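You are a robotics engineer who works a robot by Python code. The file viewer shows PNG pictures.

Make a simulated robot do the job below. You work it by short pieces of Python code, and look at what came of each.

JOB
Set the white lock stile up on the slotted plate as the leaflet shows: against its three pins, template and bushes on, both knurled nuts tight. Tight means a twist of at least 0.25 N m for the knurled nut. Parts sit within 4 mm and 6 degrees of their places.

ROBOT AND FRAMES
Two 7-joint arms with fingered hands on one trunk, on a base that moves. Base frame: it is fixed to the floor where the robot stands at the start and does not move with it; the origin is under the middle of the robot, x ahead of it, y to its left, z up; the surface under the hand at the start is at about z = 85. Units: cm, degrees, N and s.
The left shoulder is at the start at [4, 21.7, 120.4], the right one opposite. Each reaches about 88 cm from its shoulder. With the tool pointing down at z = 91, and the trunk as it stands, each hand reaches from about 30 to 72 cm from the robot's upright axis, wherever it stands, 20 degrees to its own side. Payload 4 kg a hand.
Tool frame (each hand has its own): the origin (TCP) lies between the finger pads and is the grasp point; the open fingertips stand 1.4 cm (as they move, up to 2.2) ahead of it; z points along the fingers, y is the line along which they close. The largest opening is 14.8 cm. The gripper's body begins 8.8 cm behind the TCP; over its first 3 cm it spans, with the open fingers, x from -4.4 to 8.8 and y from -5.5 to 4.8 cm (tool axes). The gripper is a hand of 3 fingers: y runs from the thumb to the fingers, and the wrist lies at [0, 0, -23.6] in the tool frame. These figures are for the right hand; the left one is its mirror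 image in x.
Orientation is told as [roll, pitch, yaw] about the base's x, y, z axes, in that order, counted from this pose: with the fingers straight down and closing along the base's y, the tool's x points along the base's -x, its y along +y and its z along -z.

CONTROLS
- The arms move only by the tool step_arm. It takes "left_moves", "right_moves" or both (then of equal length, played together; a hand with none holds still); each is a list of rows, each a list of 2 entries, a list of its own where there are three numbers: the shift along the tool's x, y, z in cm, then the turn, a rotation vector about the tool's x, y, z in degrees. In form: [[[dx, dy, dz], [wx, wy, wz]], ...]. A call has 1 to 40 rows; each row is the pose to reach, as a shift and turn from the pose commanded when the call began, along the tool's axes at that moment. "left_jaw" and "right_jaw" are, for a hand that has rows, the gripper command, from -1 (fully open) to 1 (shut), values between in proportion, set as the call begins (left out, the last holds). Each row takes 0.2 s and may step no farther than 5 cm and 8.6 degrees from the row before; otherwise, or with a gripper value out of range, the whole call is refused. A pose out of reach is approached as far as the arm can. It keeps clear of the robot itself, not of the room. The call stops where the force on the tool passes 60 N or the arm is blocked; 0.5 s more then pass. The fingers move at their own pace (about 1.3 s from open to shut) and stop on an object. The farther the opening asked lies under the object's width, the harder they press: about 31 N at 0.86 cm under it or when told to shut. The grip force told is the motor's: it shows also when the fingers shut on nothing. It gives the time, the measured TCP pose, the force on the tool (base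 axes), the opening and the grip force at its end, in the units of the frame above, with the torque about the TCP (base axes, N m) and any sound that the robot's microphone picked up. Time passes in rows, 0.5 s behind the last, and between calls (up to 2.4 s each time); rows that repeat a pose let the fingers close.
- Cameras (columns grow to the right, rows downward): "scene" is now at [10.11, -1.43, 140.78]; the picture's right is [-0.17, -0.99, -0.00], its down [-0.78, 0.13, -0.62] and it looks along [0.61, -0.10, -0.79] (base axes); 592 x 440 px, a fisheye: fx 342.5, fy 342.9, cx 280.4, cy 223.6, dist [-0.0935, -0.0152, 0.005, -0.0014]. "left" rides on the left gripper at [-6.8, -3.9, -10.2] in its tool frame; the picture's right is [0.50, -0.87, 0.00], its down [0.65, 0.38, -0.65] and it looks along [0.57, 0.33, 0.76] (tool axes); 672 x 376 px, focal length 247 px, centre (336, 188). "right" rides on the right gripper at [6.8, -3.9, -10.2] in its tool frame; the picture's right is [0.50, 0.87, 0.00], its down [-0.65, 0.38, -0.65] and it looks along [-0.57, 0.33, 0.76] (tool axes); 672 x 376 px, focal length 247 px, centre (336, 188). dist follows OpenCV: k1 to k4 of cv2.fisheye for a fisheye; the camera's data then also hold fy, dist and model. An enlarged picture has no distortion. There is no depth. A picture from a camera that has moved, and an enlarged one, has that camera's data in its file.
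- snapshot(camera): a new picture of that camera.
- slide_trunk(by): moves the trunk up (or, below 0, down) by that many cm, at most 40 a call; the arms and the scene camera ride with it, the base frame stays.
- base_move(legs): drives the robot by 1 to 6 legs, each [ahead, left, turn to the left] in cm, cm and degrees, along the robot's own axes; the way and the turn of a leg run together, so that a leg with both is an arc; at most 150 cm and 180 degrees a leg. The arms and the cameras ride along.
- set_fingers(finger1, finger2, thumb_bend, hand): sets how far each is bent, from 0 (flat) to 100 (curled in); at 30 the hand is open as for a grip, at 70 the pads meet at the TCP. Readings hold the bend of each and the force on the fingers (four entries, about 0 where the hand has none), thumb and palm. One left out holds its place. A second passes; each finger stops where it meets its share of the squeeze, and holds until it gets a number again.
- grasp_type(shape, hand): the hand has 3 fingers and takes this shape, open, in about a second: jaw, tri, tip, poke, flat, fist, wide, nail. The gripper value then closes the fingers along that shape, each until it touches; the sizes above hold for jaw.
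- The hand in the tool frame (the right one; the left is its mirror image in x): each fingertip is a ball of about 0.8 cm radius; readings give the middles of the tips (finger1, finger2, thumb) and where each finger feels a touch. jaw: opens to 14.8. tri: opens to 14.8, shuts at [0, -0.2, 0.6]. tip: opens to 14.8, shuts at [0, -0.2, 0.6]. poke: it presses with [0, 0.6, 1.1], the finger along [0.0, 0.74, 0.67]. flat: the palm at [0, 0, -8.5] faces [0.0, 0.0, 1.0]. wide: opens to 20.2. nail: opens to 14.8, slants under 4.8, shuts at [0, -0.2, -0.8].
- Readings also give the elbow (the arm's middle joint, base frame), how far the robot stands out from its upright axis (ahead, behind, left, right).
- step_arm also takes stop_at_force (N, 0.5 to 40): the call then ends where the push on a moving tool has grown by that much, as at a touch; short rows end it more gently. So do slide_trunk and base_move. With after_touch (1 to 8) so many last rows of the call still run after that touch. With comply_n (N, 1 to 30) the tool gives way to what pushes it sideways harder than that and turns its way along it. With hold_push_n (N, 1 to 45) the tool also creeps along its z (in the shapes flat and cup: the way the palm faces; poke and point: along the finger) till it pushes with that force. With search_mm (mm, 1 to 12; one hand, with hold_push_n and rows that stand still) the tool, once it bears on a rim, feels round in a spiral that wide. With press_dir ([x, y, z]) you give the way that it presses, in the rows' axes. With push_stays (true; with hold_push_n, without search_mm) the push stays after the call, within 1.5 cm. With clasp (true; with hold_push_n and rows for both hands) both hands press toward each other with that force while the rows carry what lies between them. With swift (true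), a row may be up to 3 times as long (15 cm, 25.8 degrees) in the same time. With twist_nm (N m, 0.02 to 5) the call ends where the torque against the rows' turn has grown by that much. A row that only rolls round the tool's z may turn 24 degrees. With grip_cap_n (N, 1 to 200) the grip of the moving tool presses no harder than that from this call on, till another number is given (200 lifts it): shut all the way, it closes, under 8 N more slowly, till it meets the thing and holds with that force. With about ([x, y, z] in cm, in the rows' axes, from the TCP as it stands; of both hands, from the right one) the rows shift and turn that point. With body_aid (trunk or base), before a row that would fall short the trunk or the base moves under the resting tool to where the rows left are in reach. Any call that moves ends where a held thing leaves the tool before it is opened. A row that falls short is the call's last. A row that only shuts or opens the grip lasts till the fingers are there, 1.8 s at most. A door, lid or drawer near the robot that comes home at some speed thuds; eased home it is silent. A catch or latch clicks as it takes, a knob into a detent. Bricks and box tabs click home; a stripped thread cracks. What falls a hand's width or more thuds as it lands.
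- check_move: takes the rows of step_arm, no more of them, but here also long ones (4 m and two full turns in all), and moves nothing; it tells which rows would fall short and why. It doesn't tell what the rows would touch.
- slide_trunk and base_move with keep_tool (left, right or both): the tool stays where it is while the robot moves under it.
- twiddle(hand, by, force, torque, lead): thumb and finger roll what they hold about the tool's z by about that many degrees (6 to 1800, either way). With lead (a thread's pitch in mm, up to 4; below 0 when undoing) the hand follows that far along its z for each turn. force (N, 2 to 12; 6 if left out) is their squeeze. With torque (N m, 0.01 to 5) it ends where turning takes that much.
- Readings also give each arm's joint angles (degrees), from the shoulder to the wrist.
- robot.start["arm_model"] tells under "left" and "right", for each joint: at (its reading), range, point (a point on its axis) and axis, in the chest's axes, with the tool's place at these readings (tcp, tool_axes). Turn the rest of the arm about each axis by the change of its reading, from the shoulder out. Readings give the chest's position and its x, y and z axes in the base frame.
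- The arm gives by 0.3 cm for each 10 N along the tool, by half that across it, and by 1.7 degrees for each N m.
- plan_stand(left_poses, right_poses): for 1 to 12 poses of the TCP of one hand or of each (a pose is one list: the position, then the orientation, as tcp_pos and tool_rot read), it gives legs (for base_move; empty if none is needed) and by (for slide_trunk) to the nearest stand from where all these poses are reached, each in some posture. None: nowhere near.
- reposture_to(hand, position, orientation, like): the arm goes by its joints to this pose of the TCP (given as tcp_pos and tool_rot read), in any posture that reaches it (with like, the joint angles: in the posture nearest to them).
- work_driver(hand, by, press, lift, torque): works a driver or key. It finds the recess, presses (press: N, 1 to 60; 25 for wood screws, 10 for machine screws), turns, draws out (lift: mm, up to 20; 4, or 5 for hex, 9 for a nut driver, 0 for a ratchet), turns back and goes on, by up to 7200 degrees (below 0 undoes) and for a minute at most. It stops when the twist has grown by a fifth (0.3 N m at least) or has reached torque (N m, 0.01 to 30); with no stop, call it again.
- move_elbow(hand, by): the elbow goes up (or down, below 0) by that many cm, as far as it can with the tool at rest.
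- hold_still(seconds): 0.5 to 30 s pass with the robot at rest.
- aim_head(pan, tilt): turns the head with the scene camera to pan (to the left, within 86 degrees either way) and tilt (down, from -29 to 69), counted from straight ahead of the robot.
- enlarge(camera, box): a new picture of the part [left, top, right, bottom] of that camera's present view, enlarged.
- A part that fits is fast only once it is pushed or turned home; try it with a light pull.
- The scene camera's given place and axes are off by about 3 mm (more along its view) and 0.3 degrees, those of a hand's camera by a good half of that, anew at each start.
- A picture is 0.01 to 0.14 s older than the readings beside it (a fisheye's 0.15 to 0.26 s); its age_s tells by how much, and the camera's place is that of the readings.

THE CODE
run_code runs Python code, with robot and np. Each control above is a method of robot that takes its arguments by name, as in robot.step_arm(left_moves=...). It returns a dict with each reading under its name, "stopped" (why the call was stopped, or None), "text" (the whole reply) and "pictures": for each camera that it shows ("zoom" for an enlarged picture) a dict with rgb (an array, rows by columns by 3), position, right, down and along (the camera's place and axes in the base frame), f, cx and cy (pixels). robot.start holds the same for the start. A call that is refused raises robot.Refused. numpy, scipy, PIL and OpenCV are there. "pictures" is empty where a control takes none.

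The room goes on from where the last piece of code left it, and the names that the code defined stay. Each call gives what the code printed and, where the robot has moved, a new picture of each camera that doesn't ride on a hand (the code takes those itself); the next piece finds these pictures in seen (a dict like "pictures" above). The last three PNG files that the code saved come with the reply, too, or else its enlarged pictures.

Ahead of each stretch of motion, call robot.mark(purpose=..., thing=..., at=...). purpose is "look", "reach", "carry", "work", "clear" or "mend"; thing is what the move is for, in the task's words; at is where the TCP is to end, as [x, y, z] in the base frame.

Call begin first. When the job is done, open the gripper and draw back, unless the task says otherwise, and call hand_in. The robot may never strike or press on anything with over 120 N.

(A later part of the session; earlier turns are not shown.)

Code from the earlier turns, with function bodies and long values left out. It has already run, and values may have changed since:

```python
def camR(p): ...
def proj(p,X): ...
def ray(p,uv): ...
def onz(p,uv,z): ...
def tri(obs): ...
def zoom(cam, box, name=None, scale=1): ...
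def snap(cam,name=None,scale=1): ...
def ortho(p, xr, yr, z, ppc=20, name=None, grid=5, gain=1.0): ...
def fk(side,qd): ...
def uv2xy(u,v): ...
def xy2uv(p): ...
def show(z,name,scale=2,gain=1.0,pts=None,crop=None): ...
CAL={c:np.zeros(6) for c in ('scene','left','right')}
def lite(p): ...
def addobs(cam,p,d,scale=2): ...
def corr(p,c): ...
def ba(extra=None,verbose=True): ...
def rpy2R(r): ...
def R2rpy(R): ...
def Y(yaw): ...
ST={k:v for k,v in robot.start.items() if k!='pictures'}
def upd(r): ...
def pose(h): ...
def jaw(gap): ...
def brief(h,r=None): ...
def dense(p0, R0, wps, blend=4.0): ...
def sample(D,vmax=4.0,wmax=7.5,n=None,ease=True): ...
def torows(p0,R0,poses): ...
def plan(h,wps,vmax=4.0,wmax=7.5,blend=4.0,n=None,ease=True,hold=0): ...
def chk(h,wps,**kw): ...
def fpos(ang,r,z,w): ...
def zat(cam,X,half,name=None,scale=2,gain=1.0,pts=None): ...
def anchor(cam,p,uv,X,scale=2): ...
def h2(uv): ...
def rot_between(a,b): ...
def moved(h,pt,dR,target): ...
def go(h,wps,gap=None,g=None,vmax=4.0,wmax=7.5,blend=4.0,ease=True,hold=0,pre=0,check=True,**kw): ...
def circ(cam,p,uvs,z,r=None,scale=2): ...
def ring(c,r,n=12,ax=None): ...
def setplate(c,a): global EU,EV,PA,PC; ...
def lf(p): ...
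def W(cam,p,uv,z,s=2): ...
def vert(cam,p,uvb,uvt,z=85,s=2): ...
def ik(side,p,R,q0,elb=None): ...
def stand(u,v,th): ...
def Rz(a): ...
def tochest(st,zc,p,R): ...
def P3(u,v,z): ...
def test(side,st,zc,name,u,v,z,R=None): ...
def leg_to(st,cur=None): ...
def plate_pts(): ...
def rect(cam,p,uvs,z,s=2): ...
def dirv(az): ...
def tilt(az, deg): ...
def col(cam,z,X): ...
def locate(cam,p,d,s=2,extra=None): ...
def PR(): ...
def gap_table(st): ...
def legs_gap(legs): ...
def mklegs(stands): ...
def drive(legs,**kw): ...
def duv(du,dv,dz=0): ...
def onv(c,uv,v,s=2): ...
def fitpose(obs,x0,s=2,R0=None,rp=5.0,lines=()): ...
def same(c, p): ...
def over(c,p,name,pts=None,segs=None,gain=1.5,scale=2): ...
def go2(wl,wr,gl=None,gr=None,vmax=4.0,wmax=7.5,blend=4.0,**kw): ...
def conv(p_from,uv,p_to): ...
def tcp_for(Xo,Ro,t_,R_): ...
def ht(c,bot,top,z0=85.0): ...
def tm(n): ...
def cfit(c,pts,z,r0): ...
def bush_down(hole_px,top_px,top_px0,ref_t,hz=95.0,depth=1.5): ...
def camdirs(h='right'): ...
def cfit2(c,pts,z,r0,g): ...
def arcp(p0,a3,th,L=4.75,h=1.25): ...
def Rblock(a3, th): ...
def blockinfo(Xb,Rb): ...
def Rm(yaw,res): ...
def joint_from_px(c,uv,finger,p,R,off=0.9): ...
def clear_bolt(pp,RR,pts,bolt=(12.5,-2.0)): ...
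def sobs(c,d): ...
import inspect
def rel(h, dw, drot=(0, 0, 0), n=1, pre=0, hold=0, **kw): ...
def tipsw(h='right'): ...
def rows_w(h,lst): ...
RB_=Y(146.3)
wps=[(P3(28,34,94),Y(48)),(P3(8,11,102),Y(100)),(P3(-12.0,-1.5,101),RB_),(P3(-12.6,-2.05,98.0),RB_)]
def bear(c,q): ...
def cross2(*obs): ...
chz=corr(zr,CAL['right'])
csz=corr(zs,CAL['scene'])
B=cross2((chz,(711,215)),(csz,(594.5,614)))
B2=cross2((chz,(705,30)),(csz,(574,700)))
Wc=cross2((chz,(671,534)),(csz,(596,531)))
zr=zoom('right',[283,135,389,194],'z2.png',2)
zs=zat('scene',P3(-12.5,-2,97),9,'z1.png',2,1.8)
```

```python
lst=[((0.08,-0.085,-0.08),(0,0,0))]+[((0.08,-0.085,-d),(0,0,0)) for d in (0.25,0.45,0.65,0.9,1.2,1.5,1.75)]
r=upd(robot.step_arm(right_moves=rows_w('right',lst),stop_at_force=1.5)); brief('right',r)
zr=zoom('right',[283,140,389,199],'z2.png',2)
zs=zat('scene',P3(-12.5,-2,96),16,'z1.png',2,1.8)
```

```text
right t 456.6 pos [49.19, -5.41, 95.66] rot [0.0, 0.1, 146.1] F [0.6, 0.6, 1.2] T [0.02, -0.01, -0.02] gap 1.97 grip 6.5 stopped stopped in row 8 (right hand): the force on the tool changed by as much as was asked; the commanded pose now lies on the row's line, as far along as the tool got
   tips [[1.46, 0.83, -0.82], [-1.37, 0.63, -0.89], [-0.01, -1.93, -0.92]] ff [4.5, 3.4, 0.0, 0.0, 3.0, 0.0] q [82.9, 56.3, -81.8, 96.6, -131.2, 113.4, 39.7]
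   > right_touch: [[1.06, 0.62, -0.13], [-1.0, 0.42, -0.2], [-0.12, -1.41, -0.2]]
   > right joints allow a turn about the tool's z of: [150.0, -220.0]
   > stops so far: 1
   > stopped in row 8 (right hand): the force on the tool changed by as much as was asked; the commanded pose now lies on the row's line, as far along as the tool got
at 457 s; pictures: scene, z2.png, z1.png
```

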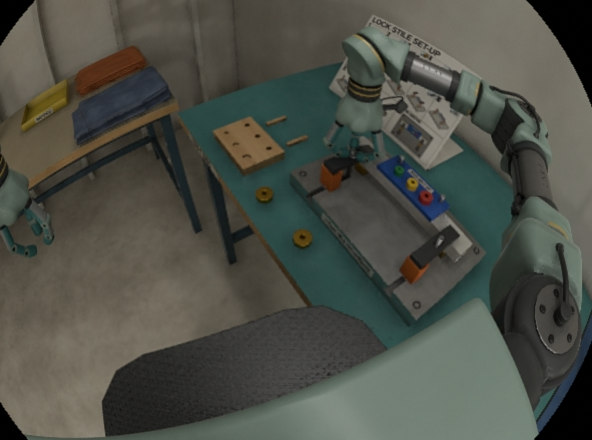

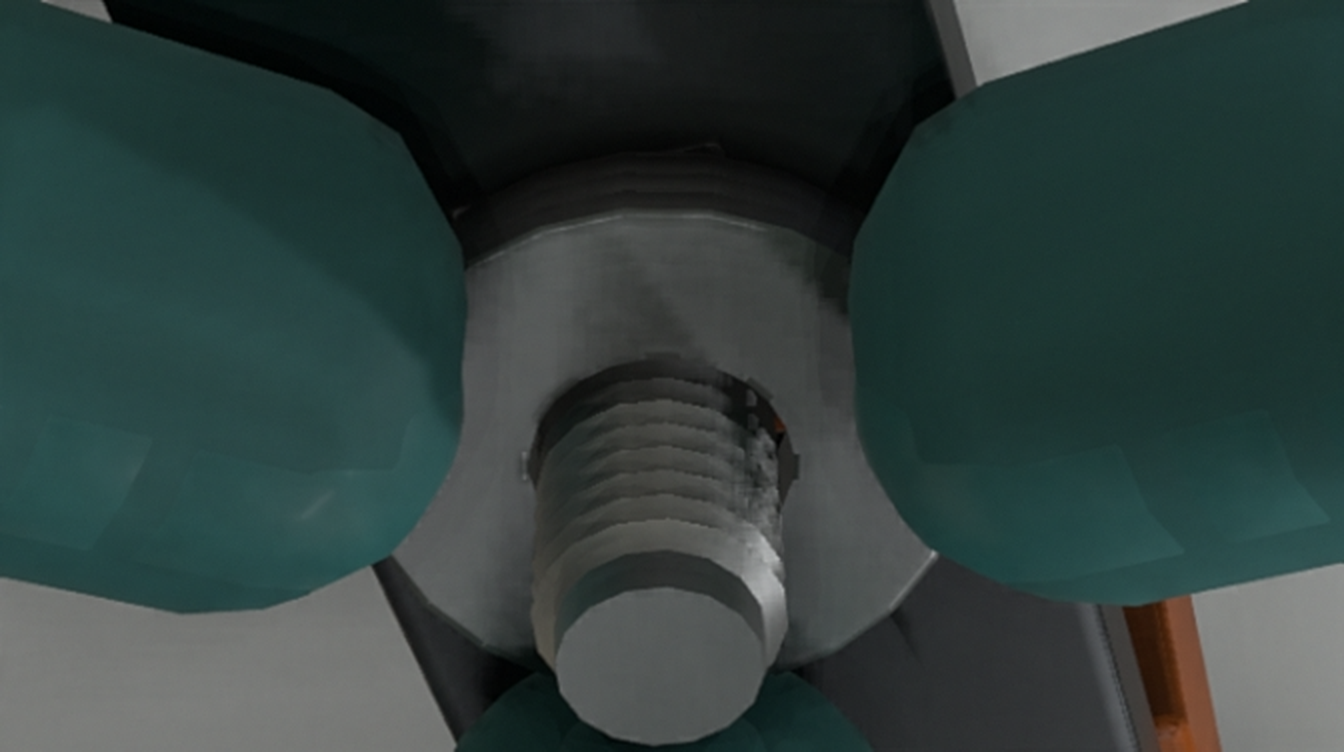

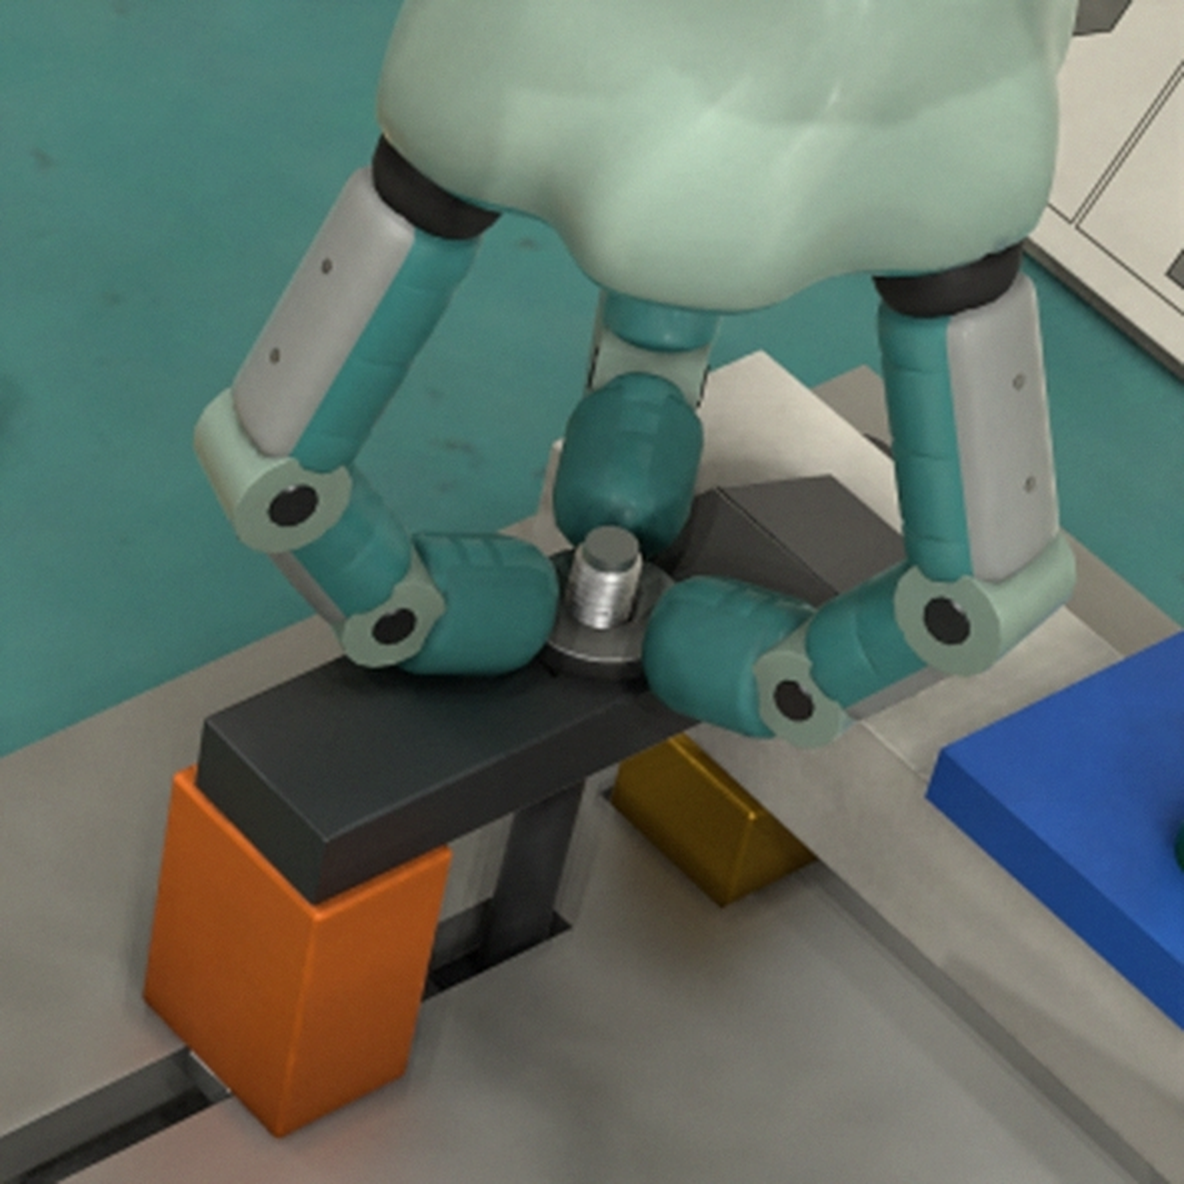

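```python
robot.mark(purpose='clear',thing='washer',at=[round(float(x),1) for x in P3(-12.5,-2,102)])
lst=[((0,0,0.05),(0,0,0)),((0,0,0.2),(0,0,0)),((0,0,0.8),(0,0,0)),((0,0,2.2),(0,0,0)),((0,0,4.2),(0,0,0)),((0.3,0,6.0),(0,0,0))]
r=upd(robot.step_arm(right_moves=rows_w('right',lst),right_jaw=jaw(3.6))); brief('right',r)
zs=zat('scene',P3(-12.5,-2,96),16,'z1.png',2,1.8)
for st in [(33,-55),(35,-55),(37,-54)]:
    s=stand(*st,80); print(st)
    for nm,a in dict(WR=(53.9,0,85,Y(80)),boltR=(12.5,-2,97,Y(146)),boltL=(-12.5,-2,97,Y(146)),n1=(-6,-18,86.3,Y(146)),n2=(-19.2,-18.9,86.3,Y(146))).items(): test('right',s,121.4,nm,*a)
```

```text
right t 459.2 pos [49.17, -5.8, 101.4] rot [-0.1, 0.1, 146.1] F [-0.3, -1.0, 0.1] T [0.0, 0.03, -0.01] gap 3.54 grip 0.0 stopped None
   tips [[2.19, 1.31, -0.79], [-2.22, 1.33, -0.78], [0.01, -2.62, -0.79]] ff [0.0, 0.1, 0.0, 0.0, 0.0, 0.0] q [91.2, 56.6, -82.9, 97.1, -130.2, 121.2, 36.1]
   > right joints allow a turn about the tool's z of: [160.0, -210.0]
   > stops so far: 1
(33, -55)
WR chest [-12. -58. -36.] q [  68.  145. -126.  113. -102.   46.   53.] err 0.0
boltR chest [ 29. -49. -24.] q [  93.   96.  -95.  122. -126.  109.   29.] err 0.0
boltL chest [ 53. -44. -24.] q [  89.   57.  -90.   76. -125.  109.   21.] err 0.0
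n1 chest [ 44. -30. -35.] q [  76.   56.  -92.  109. -131.   95.   63.] err 0.0
n2 chest [ 57. -26. -35.] q [  79.   37.  -93.   75. -124.   94.   48.] err 0.0
(35, -55)
WR chest [-10. -57. -36.] q [  71.  145. -124.  115. -107.   51.   57.] err 0.0
boltR chest [ 31. -48. -24.] q [  94.   93.  -96.  120. -125.  108.   29.] err 0.0
boltL chest [ 55. -44. -24.] q [  89.   53.  -90.   70. -125.  109.   19.] err 0.0
n1 chest [ 46. -29. -35.] q [  76.   53.  -92.  104. -130.   95.   61.] err 0.0
n2 chest [ 59. -26. -35.] q [  80.   34.  -93.   68. -123.   94.   44.] err 0.0
(37, -54)
WR chest [ -8. -56. -36.] q [  72.  145. -123.  119. -113.   54.   62.] err 0.0
boltR chest [ 32. -47. -24.] q [  89.   90.  -91.  119. -125.  108.   32.] err 0.0
boltL chest [ 57. -43. -24.] q [  89.   49.  -90.   65. -125.  109.   18.] err 0.0
n1 chest [ 48. -28. -35.] q [  77.   50.  -93.  100. -129.   95.   60.] err 0.0
n2 chest [ 61. -25. -35.] q [  80.   30.  -93.   62. -122.   94.   42.] err 0.0
at 459 s; pictures: scene, z1.png
```

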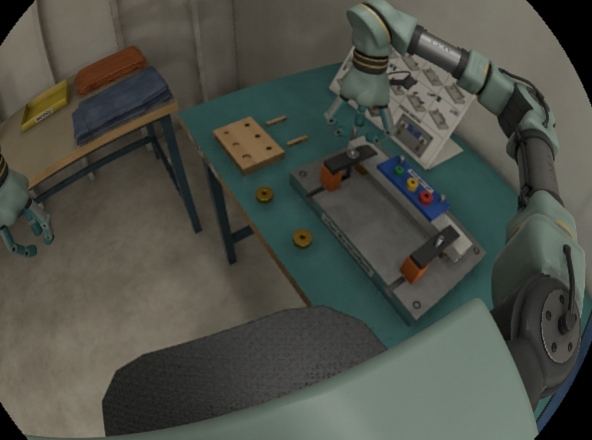

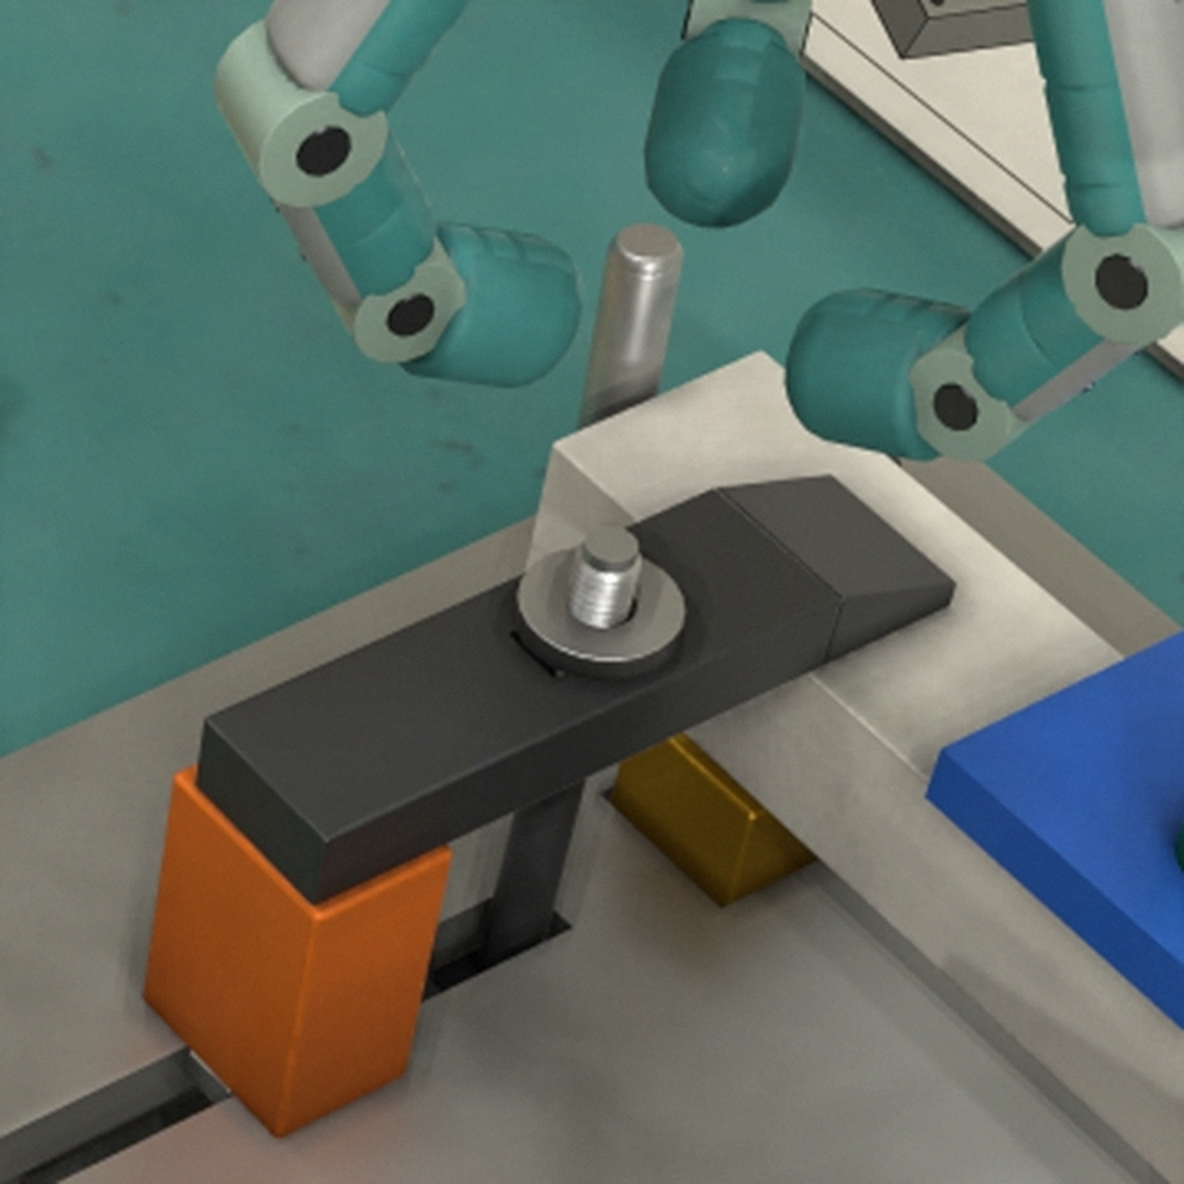

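```python
for st in [(30,-55.5,65),(32,-55.5,70),(30,-55,70)]:
    s=stand(*st); print(st,'gap',round(gap_table(s),1))
    for nm,a in dict(WR=(53.9,0,85,Y(80)),boltR=(12.5,-2,97,Y(146)),boltL=(-12.5,-2,97,Y(146)),n1=(-6,-18,86.3,Y(146)),n2=(-19.2,-18.9,86.3,Y(146))).items(): test('right',s,121.4,nm,*a)
legs=mklegs([stand(30.5,-54,80),stand(30,-55.5,67)])
legs=mklegs([stand(30,-55.5,67)])
```

```text
(30, -55.5, 65) gap 8.0
WR chest [  1. -60. -36.] q [ 101.  141. -114.  113. -133.   94.   36.] err 0.0
boltR chest [ 38. -41. -24.] q [  88.   77.  -89.  117. -126.  109.   27.] err 0.0
boltL chest [ 60. -31. -24.] q [  89.   37.  -90.   65. -125.  109.   16.] err 0.0
n1 chest [ 48. -19. -35.] q [  79.   39.  -96.  102. -129.   95.   58.] err 0.0
n2 chest [ 59. -12. -35.] q [  81.   19.  -96.   65. -122.   94.   41.] err 0.0
(32, -55.5, 70) gap 9.2
WR chest [ -2. -60. -36.] q [  97.  145. -114.  114. -130.   89.   40.] err 0.0
boltR chest [ 36. -44. -24.] q [  87.   82.  -88.  118. -126.  108.   28.] err 0.0
boltL chest [ 59. -35. -24.] q [  89.   42.  -90.   66. -125.  109.   16.] err 0.0
n1 chest [ 48. -22. -35.] q [  79.   43.  -95.  102. -129.   95.   59.] err 0.0
n2 chest [ 60. -17. -35.] q [  81.   23.  -95.   65. -122.   94.   41.] err 0.0
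(30, -55, 70) gap 8.7
WR chest [ -4. -60. -36.] q [  90.  145. -115.  113. -123.   79.   41.] err 0.0
boltR chest [ 34. -44. -24.] q [  86.   85.  -87.  121. -125.  108.   28.] err 0.0
boltL chest [ 57. -35. -24.] q [  89.   45.  -90.   73. -125.  109.   20.] err 0.0
n1 chest [ 46. -22. -35.] q [  78.   45.  -95.  107. -130.   95.   61.] err 0.0
n2 chest [ 58. -17. -35.] q [  80.   26.  -95.   72. -124.   94.   46.] err 0.0
[[-1.29, 8.53, 0.31], [0.05, 1.58, -13.0]] ([(np.float64(2.1), np.float64(10.6)), (np.float64(8.4), np.float64(8.4))], array([ 30.004, -55.496]), np.float64(67.00145299245895))
[[-2.2, 9.93, -12.69]] ([(np.float64(2.0), np.float64(8.4))], array([ 29.996, -55.497]), np.float64(67.00145299245895))
at 459 s; pictures: none, as the robot has not moved
```

```python
robot.mark(purpose='reach',thing='second washer',at=[round(float(x),1) for x in P3(53.9,0,85.0)])
legs=mklegs([stand(30.3,-49.5,79.7),stand(29.5,-55.5,67)])
r=drive(legs,stop_at_force=15) if False else drive(legs)
cs=snap('scene','s.png',2)
RW2=Y(85)
wps=[(P3(18,2,103),Y(125)),(P3(42,2,98),Y(95)),(P3(53.9,0,93),RW2),(P3(53.9,0,89),RW2)]
r=chk('right',wps+[(P3(53.9,0,84.8),RW2)],vmax=3.6)
```

```text
[[-0.31, 4.14, 0.01], [-0.95, 5.99, -12.7]] ([(np.float64(2.0), np.float64(6.0)), (np.float64(6.0), np.float64(8.4))], array([ 29.493, -55.502]), np.float64(67.00145299245895))
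right t 461.7 pos [49.82, -15.2, 101.52] rot [0.0, 0.2, 133.2] F [-0.8, 0.6, -0.2] T [-0.04, 0.02, -0.02] gap 3.54 grip 0.0 stopped None
   tips [[2.19, 1.31, -0.79], [-2.22, 1.33, -0.78], [0.01, -2.62, -0.79]] ff [0.0, 0.0, 0.0, 0.1, 0.0, 0.1] q [91.2, 56.4, -82.9, 96.9, -130.2, 121.2, 36.0]
   > stops so far: 1
[6.89, -58.73, 80.5] [ 29.761 -55.523] th 67.2 gap 8.5 R [-2.718 -3.725] L [-23.744 -61.641]
21 every row is in reach
right fingertips at the last pose, as now bent (base frame): [[65.0, -71.6, 85.6], [65.4, -67.2, 85.6], [69.0, -69.7, 85.6]]
at 462 s; pictures: scene, s.png
```

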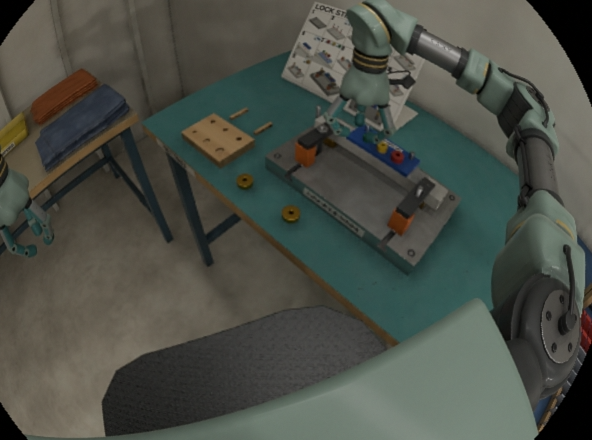

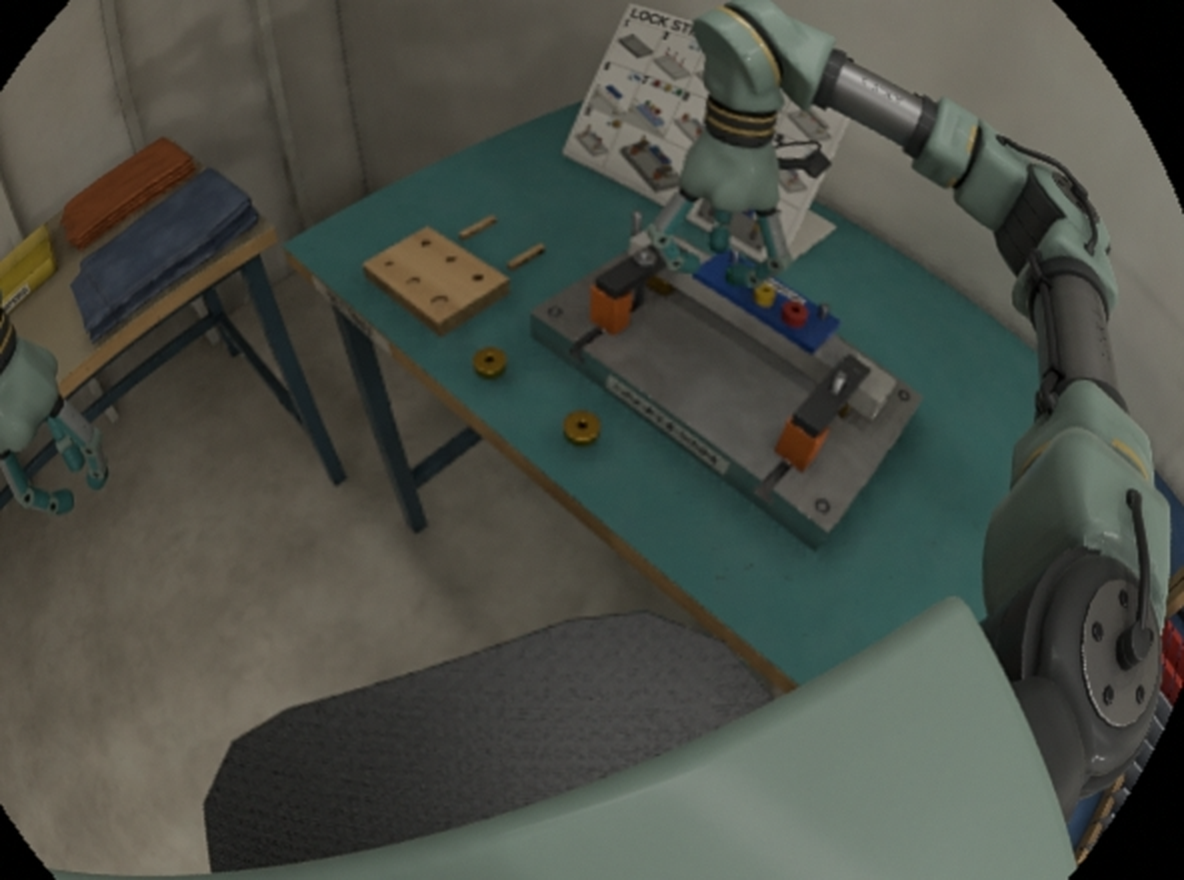

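```python
RW2=Y(100)
wps=[(P3(18,2,103),Y(122)),(P3(42,2,98),Y(105)),(P3(53.9,0,93),RW2),(P3(53.9,0,88.5),RW2)]
r=go('right',wps,vmax=3.8)
print(xy2uv(ST['right_elbow']),ST['right_elbow'])
cr=snap('right','r.png',2)
zr=zoom('right',[283,112,389,171],'z2.png',2)
```

```text
right t 465.9 pos [66.74, -69.55, 88.45] rot [-0.1, 0.1, 100.0] F [0.4, -0.1, -0.9] T [-0.03, 0.0, 0.03] gap 3.54 grip 0.1 stopped None
   tips [[2.19, 1.31, -0.79], [-2.22, 1.33, -0.78], [0.01, -2.62, -0.79]] ff [0.0, 0.0, 0.1, 0.0, 0.1, 0.0] q [98.1, 144.8, -105.4, 115.3, -131.5, 100.0, 11.5]
   > right joints allow a turn about the tool's z of: [170.0, -200.0]
   > stops so far: 1
[ 69.234 -23.273] [47.36, -89.72, 115.88]
at 466 s; pictures: scene, r.png, z2.png
```

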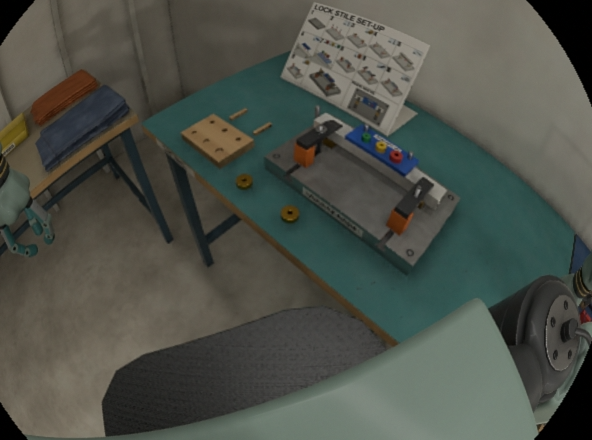

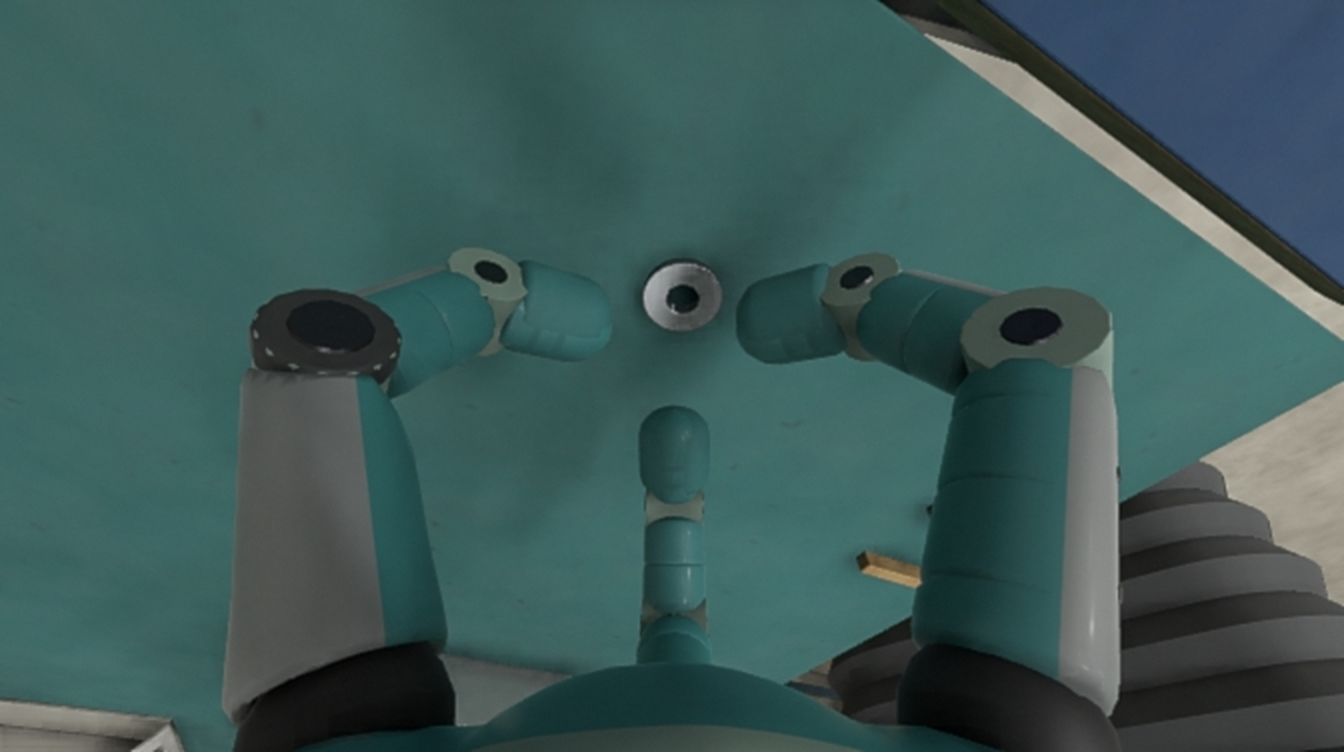

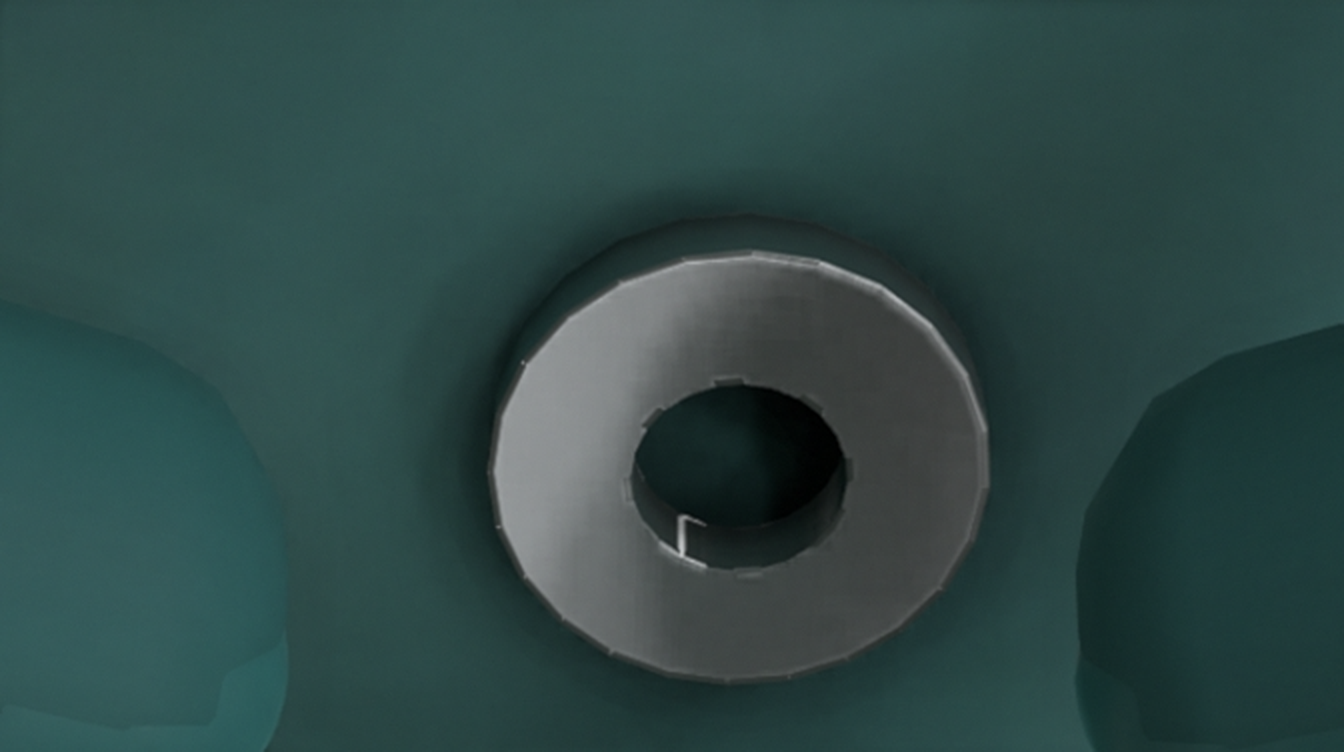

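```python
def bysize(c,q,wpx,dia):
    o,d=ray(c,h2(q)); depth=dia*c['f']/(wpx/2); return o+d*depth/(d@np.array(c['along']))
p,R=pose('right'); c=corr(zr,CAL['right'])
X=bysize(c,(740,476),497,2.5); t=R.T@(X-p); print(xy2uv(X),X.round(2),t.round(2), (R.T@(onz(c,h2((740,476)),85.3)-p)).round(2))
dz=t[2]+0.4-0.25
rows=[[[float(t[0]*a),float(t[1]*a),float(dz*b)],[0,0,0]] for a,b in ((0.5,0.2),(0.9,0.5),(1,0.78),(1,0.93),(1,1))]
r=upd(robot.step_arm(right_moves=rows,stop_at_force=2.5)); brief('right',r)
zr=zoom('right',[283,140,389,199],'z2.png',2)
```

```text
[53.883 -0.632] [ 65.86 -69.57  85.18] [-0.14  0.88  3.27] [-0.07  0.84  3.15]
right t 467.8 pos [65.72, -69.66, 85.14] rot [-0.1, 0.1, 100.0] F [-0.5, -0.3, -0.6] T [0.0, 0.01, 0.0] gap 3.54 grip 0.0 stopped None
   tips [[2.19, 1.31, -0.79], [-2.22, 1.33, -0.78], [0.01, -2.62, -0.79]] ff [0.0, 0.0, 0.0, 0.0, 0.1, 0.0] q [95.5, 143.9, -112.9, 115.4, -128.8, 88.3, 18.5]
   > right joints allow a turn about the tool's z of: [160.0, -210.0]
   > stops so far: 1
at 468 s; pictures: scene, z2.png
```

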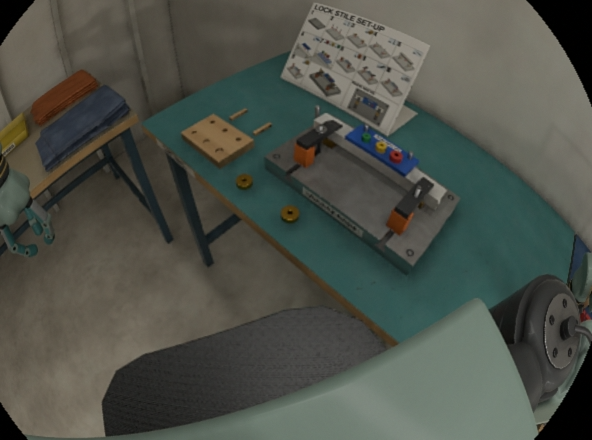

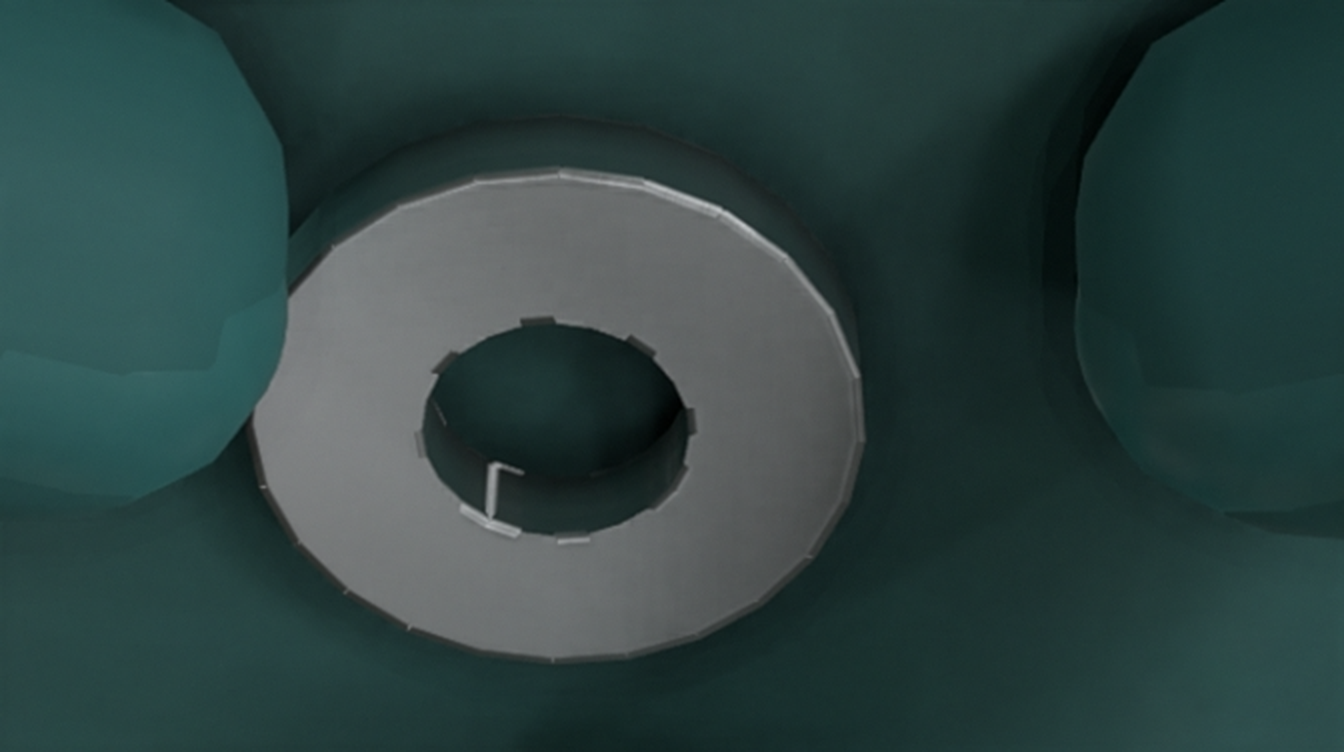

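```python
p,R=pose('right'); c=corr(zr,CAL['right'])
t=R.T@(bysize(c,(556,428),616,2.5)-p); tref=R.T@(bysize(c,(681,490),624,2.5)-p); print(t.round(2),tref.round(2))
d=t-tref
r=upd(robot.step_arm(right_moves=[[[float(d[0]*0.6),float(d[1]*0.6),0],[0,0,0]],[[float(d[0]),float(d[1]),0],[0,0,0]]])); 
r=upd(robot.step_arm(right_moves=[[[0,0,0],[0,0,0]]]*6,hold_push_n=3)); brief('right',r)
zr=zoom('right',[283,140,389,199],'z2.png',2)
```

```text
[-0.15 -0.46 -0.15] [ 0.03  0.02 -0.44]
right t 470.2 pos [66.1, -69.23, 85.03] rot [-0.3, 0.0, 100.0] F [1.6, -0.6, 2.7] T [0.03, -0.05, -0.02] gap 3.63 grip 0.0 stopped None
   tips [[2.19, 1.31, -0.79], [-2.22, 1.33, -0.78], [0.01, -2.62, -0.79]] ff [0.1, 0.8, 0.0, 0.0, 2.3, 0.1] q [92.6, 142.1, -113.3, 114.7, -125.9, 84.3, 20.8]
   > right_mean force: [0.2, -0.01, 1.3]
   > right_touch: [-, [-1.77, 1.12, 0.0], [-0.04, -2.37, -0.01]]
   > right joints allow a turn about the tool's z of: [160.0, -210.0]
   > stops so far: 1
at 470 s; pictures: scene, z2.png
```

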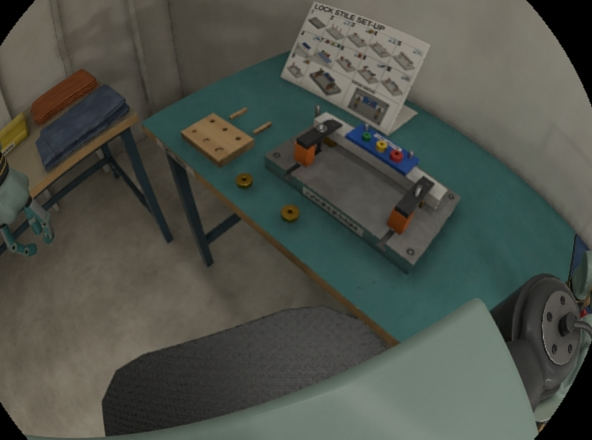

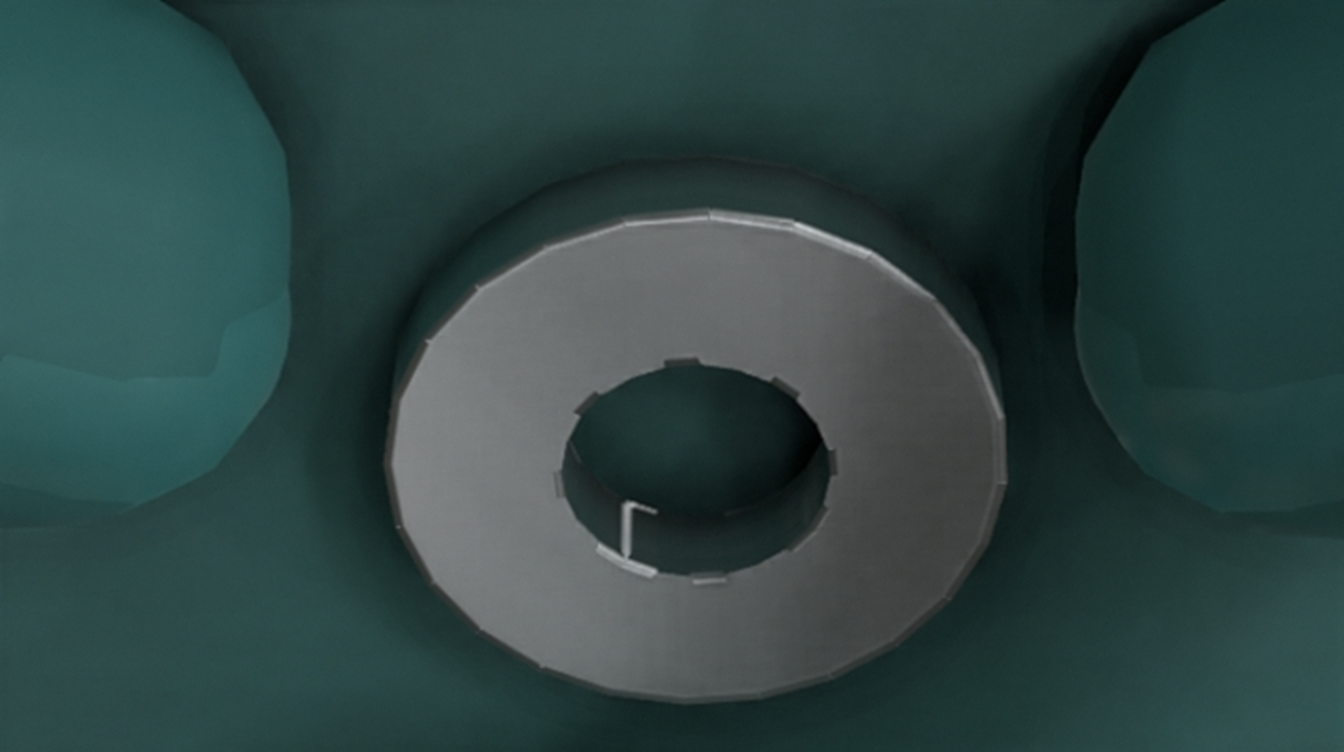

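```python
r=upd(robot.step_arm(right_moves=[[[0,0,0],[0,0,0]]]*4,right_jaw=1,grip_cap_n=6,hold_push_n=3)); brief('right',r)
ff=ST['right_finger forces']
if min(ff[0],ff[1],ff[4])>1.5 and 1.8<ST['right_finger_gap']<2.4:
    robot.mark(purpose='carry',thing='second washer',at=[round(float(x),1) for x in P3(12.5,-2,95.5)])
    r=rel('right',(0,0,3.2),n=4)
zr=zoom('right',[283,140,389,199],'z2.png',2)
zs=zat('scene',P3(12.5,-2,96),16,'z1.png',2,1.8)
```

```text
right t 471.6 pos [66.02, -69.15, 84.97] rot [-0.2, 0.0, 100.0] F [-0.4, 0.2, 3.3] T [0.0, -0.01, 0.0] gap 2.09 grip 5.1 stopped None
   tips [[1.5, 0.88, -0.89], [-1.55, 0.82, -0.96], [0.0, -1.91, -0.9]] ff [4.4, 3.4, 0.0, 0.0, 3.4, 0.1] q [92.6, 142.1, -113.3, 114.8, -125.9, 84.3, 20.9]
   > right_mean force: [-0.04, 0.15, 2.63]
   > right_touch: [[1.1, 0.38, -0.35], [-1.07, 0.31, -0.29], [-0.11, -1.36, -0.46]]
   > right joints allow a turn about the tool's z of: [160.0, -210.0]
   > stops so far: 1
right t 472.8 pos [66.11, -69.22, 87.95] rot [-0.1, 0.1, 100.0] F [-0.2, -0.2, -0.1] T [0.02, -0.03, 0.01] gap 1.97 grip 5.9 stopped None
   tips [[1.55, 0.77, -0.83], [-1.45, 0.76, -0.93], [0.0, -1.91, -0.9]] ff [4.5, 4.2, 0.0, 0.0, 4.7, 0.0] q [88.6, 142.7, -107.7, 116.6, -122.9, 86.5, 19.9]
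   > right_touch: [[1.23, 0.29, -0.22], [-1.12, 0.36, -0.16], [-0.28, -1.28, -0.14]]
   > right joints allow a turn about the tool's z of: [160.0, -200.0]
   > stops so far: 1
   uv [53.601 -0.308]
at 473 s; pictures: scene, z2.png, z1.png
```

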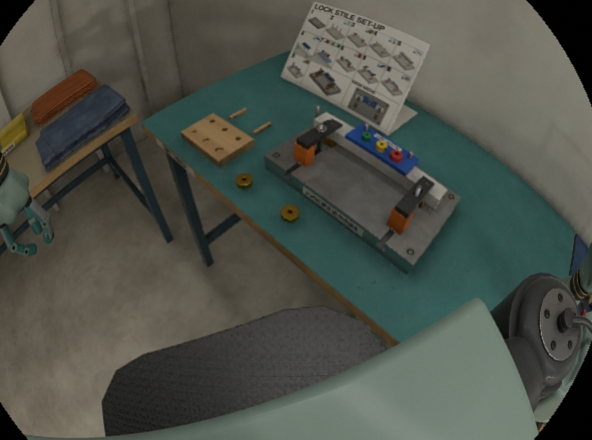

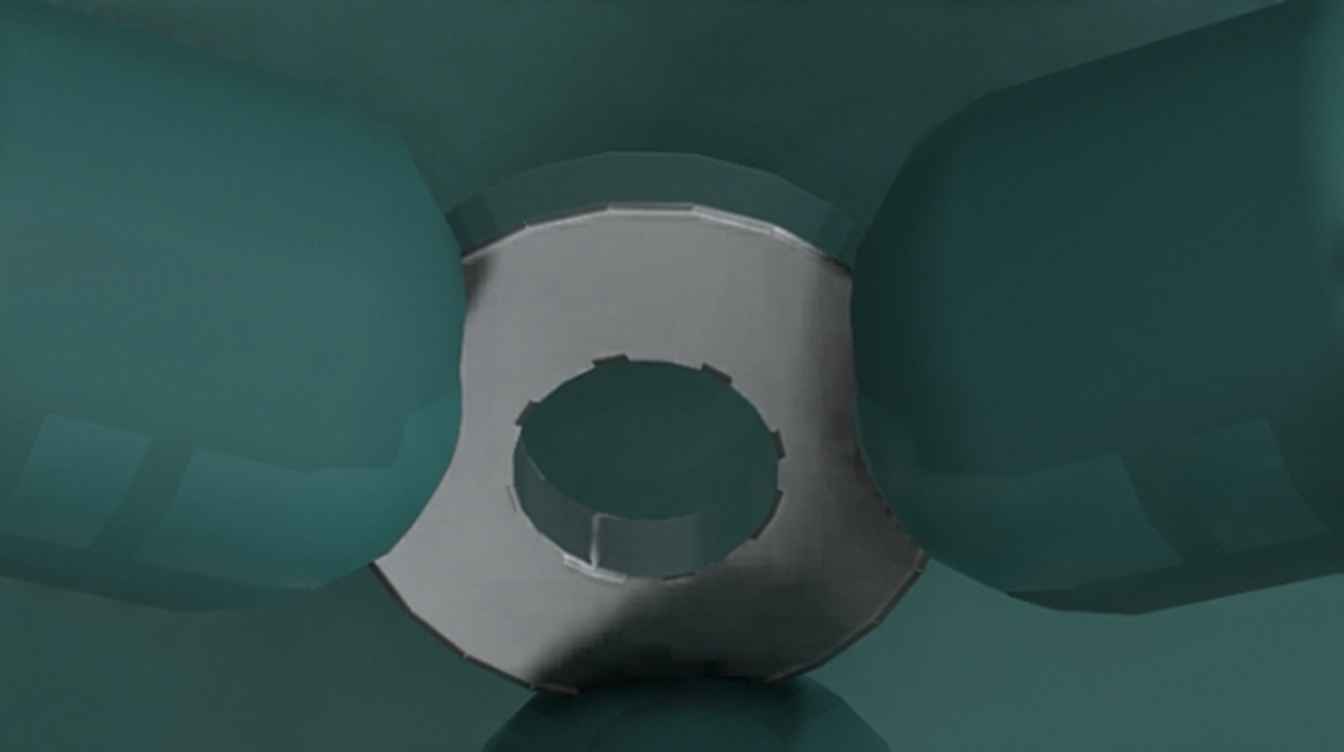

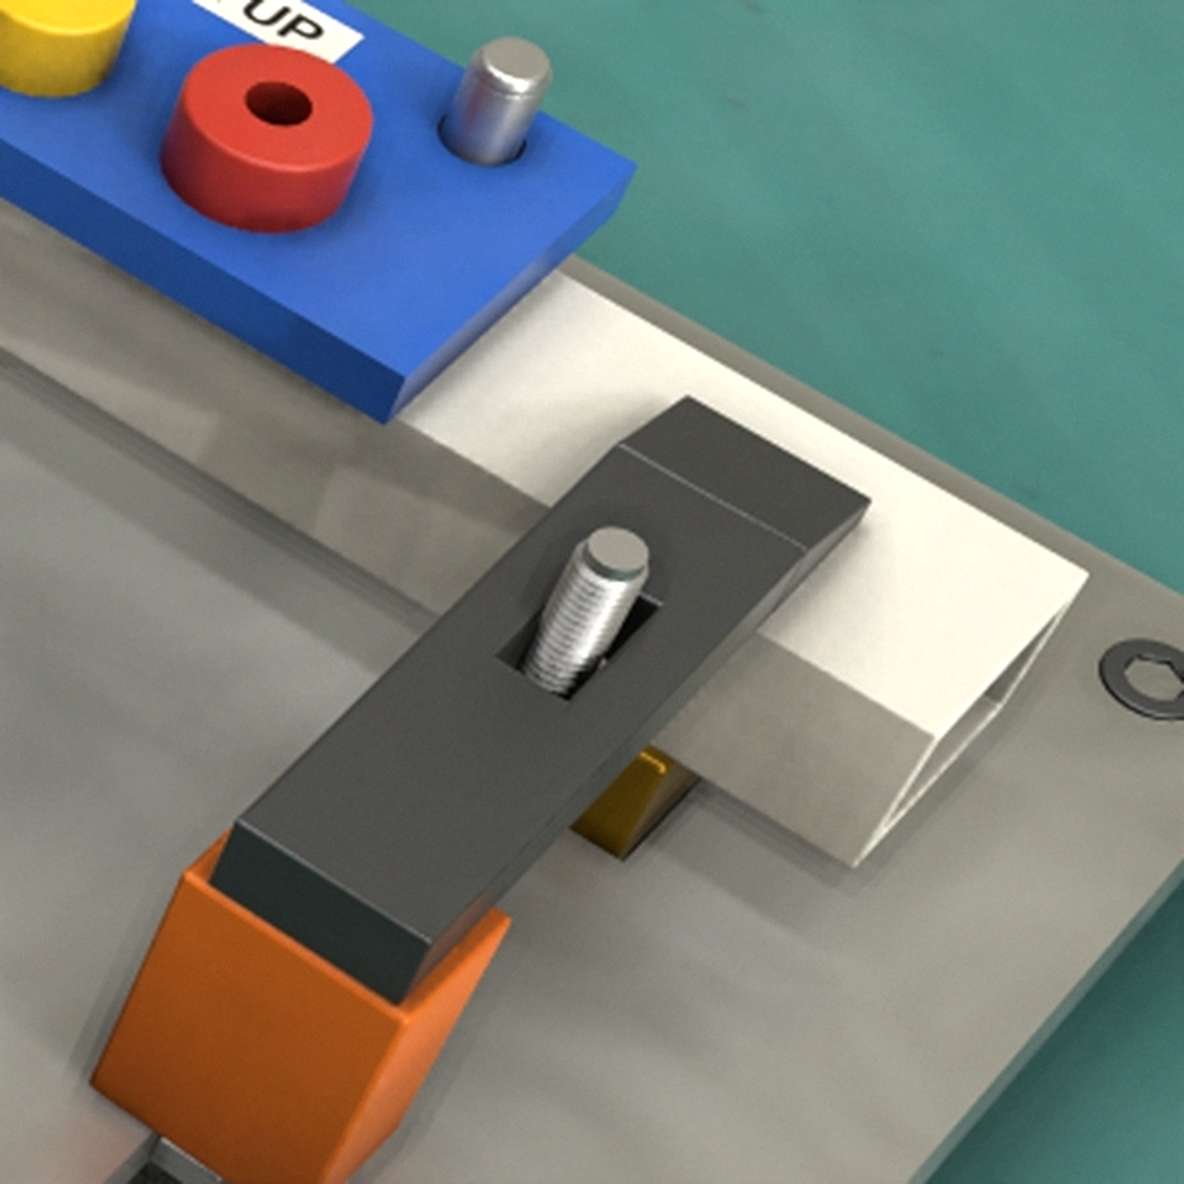

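```python
bt=W('scene',zs,(616,551),96.95); print(bt, xy2uv(zs['position']))
RB_=Y(115)
wps=[(P3(50,0,95),Y(102)),(P3(28,-1,101),Y(110)),(P3(13.2,-2,100.5),RB_),(P3(12.52,-2.0,97.7),RB_)]
r=go('right',wps,vmax=3.2,wmax=7.0)
zr=zoom('right',[283,135,389,194],'z2.png',2)
zs=zat('scene',P3(12.5,-2,97),16,'z1.png',2,1.8)
```

```text
[12.4  -1.93 96.95] [ 22.451 -49.324]
right t 476.7 pos [55.07, -29.76, 97.85] rot [0.1, -0.1, 114.9] F [-0.2, -0.2, 0.0] T [0.0, -0.03, 0.0] gap 1.9 grip 5.9 stopped None
   tips [[1.35, 0.77, -0.8], [-1.45, 0.76, -0.93], [-0.08, -1.91, -0.76]] ff [4.1, 4.1, 0.1, 0.1, 4.8, 0.0] q [72.9, 80.8, -69.3, 119.7, -129.2, 116.0, 55.2]
   > right_touch: [[1.11, 0.27, -0.13], [-1.04, 0.22, -0.19], [-0.44, -1.39, -0.09]]
   > right joints allow a turn about the tool's z of: [120.0, -230.0]
   > stops so far: 1
at 477 s; pictures: scene, z2.png, z1.png
```

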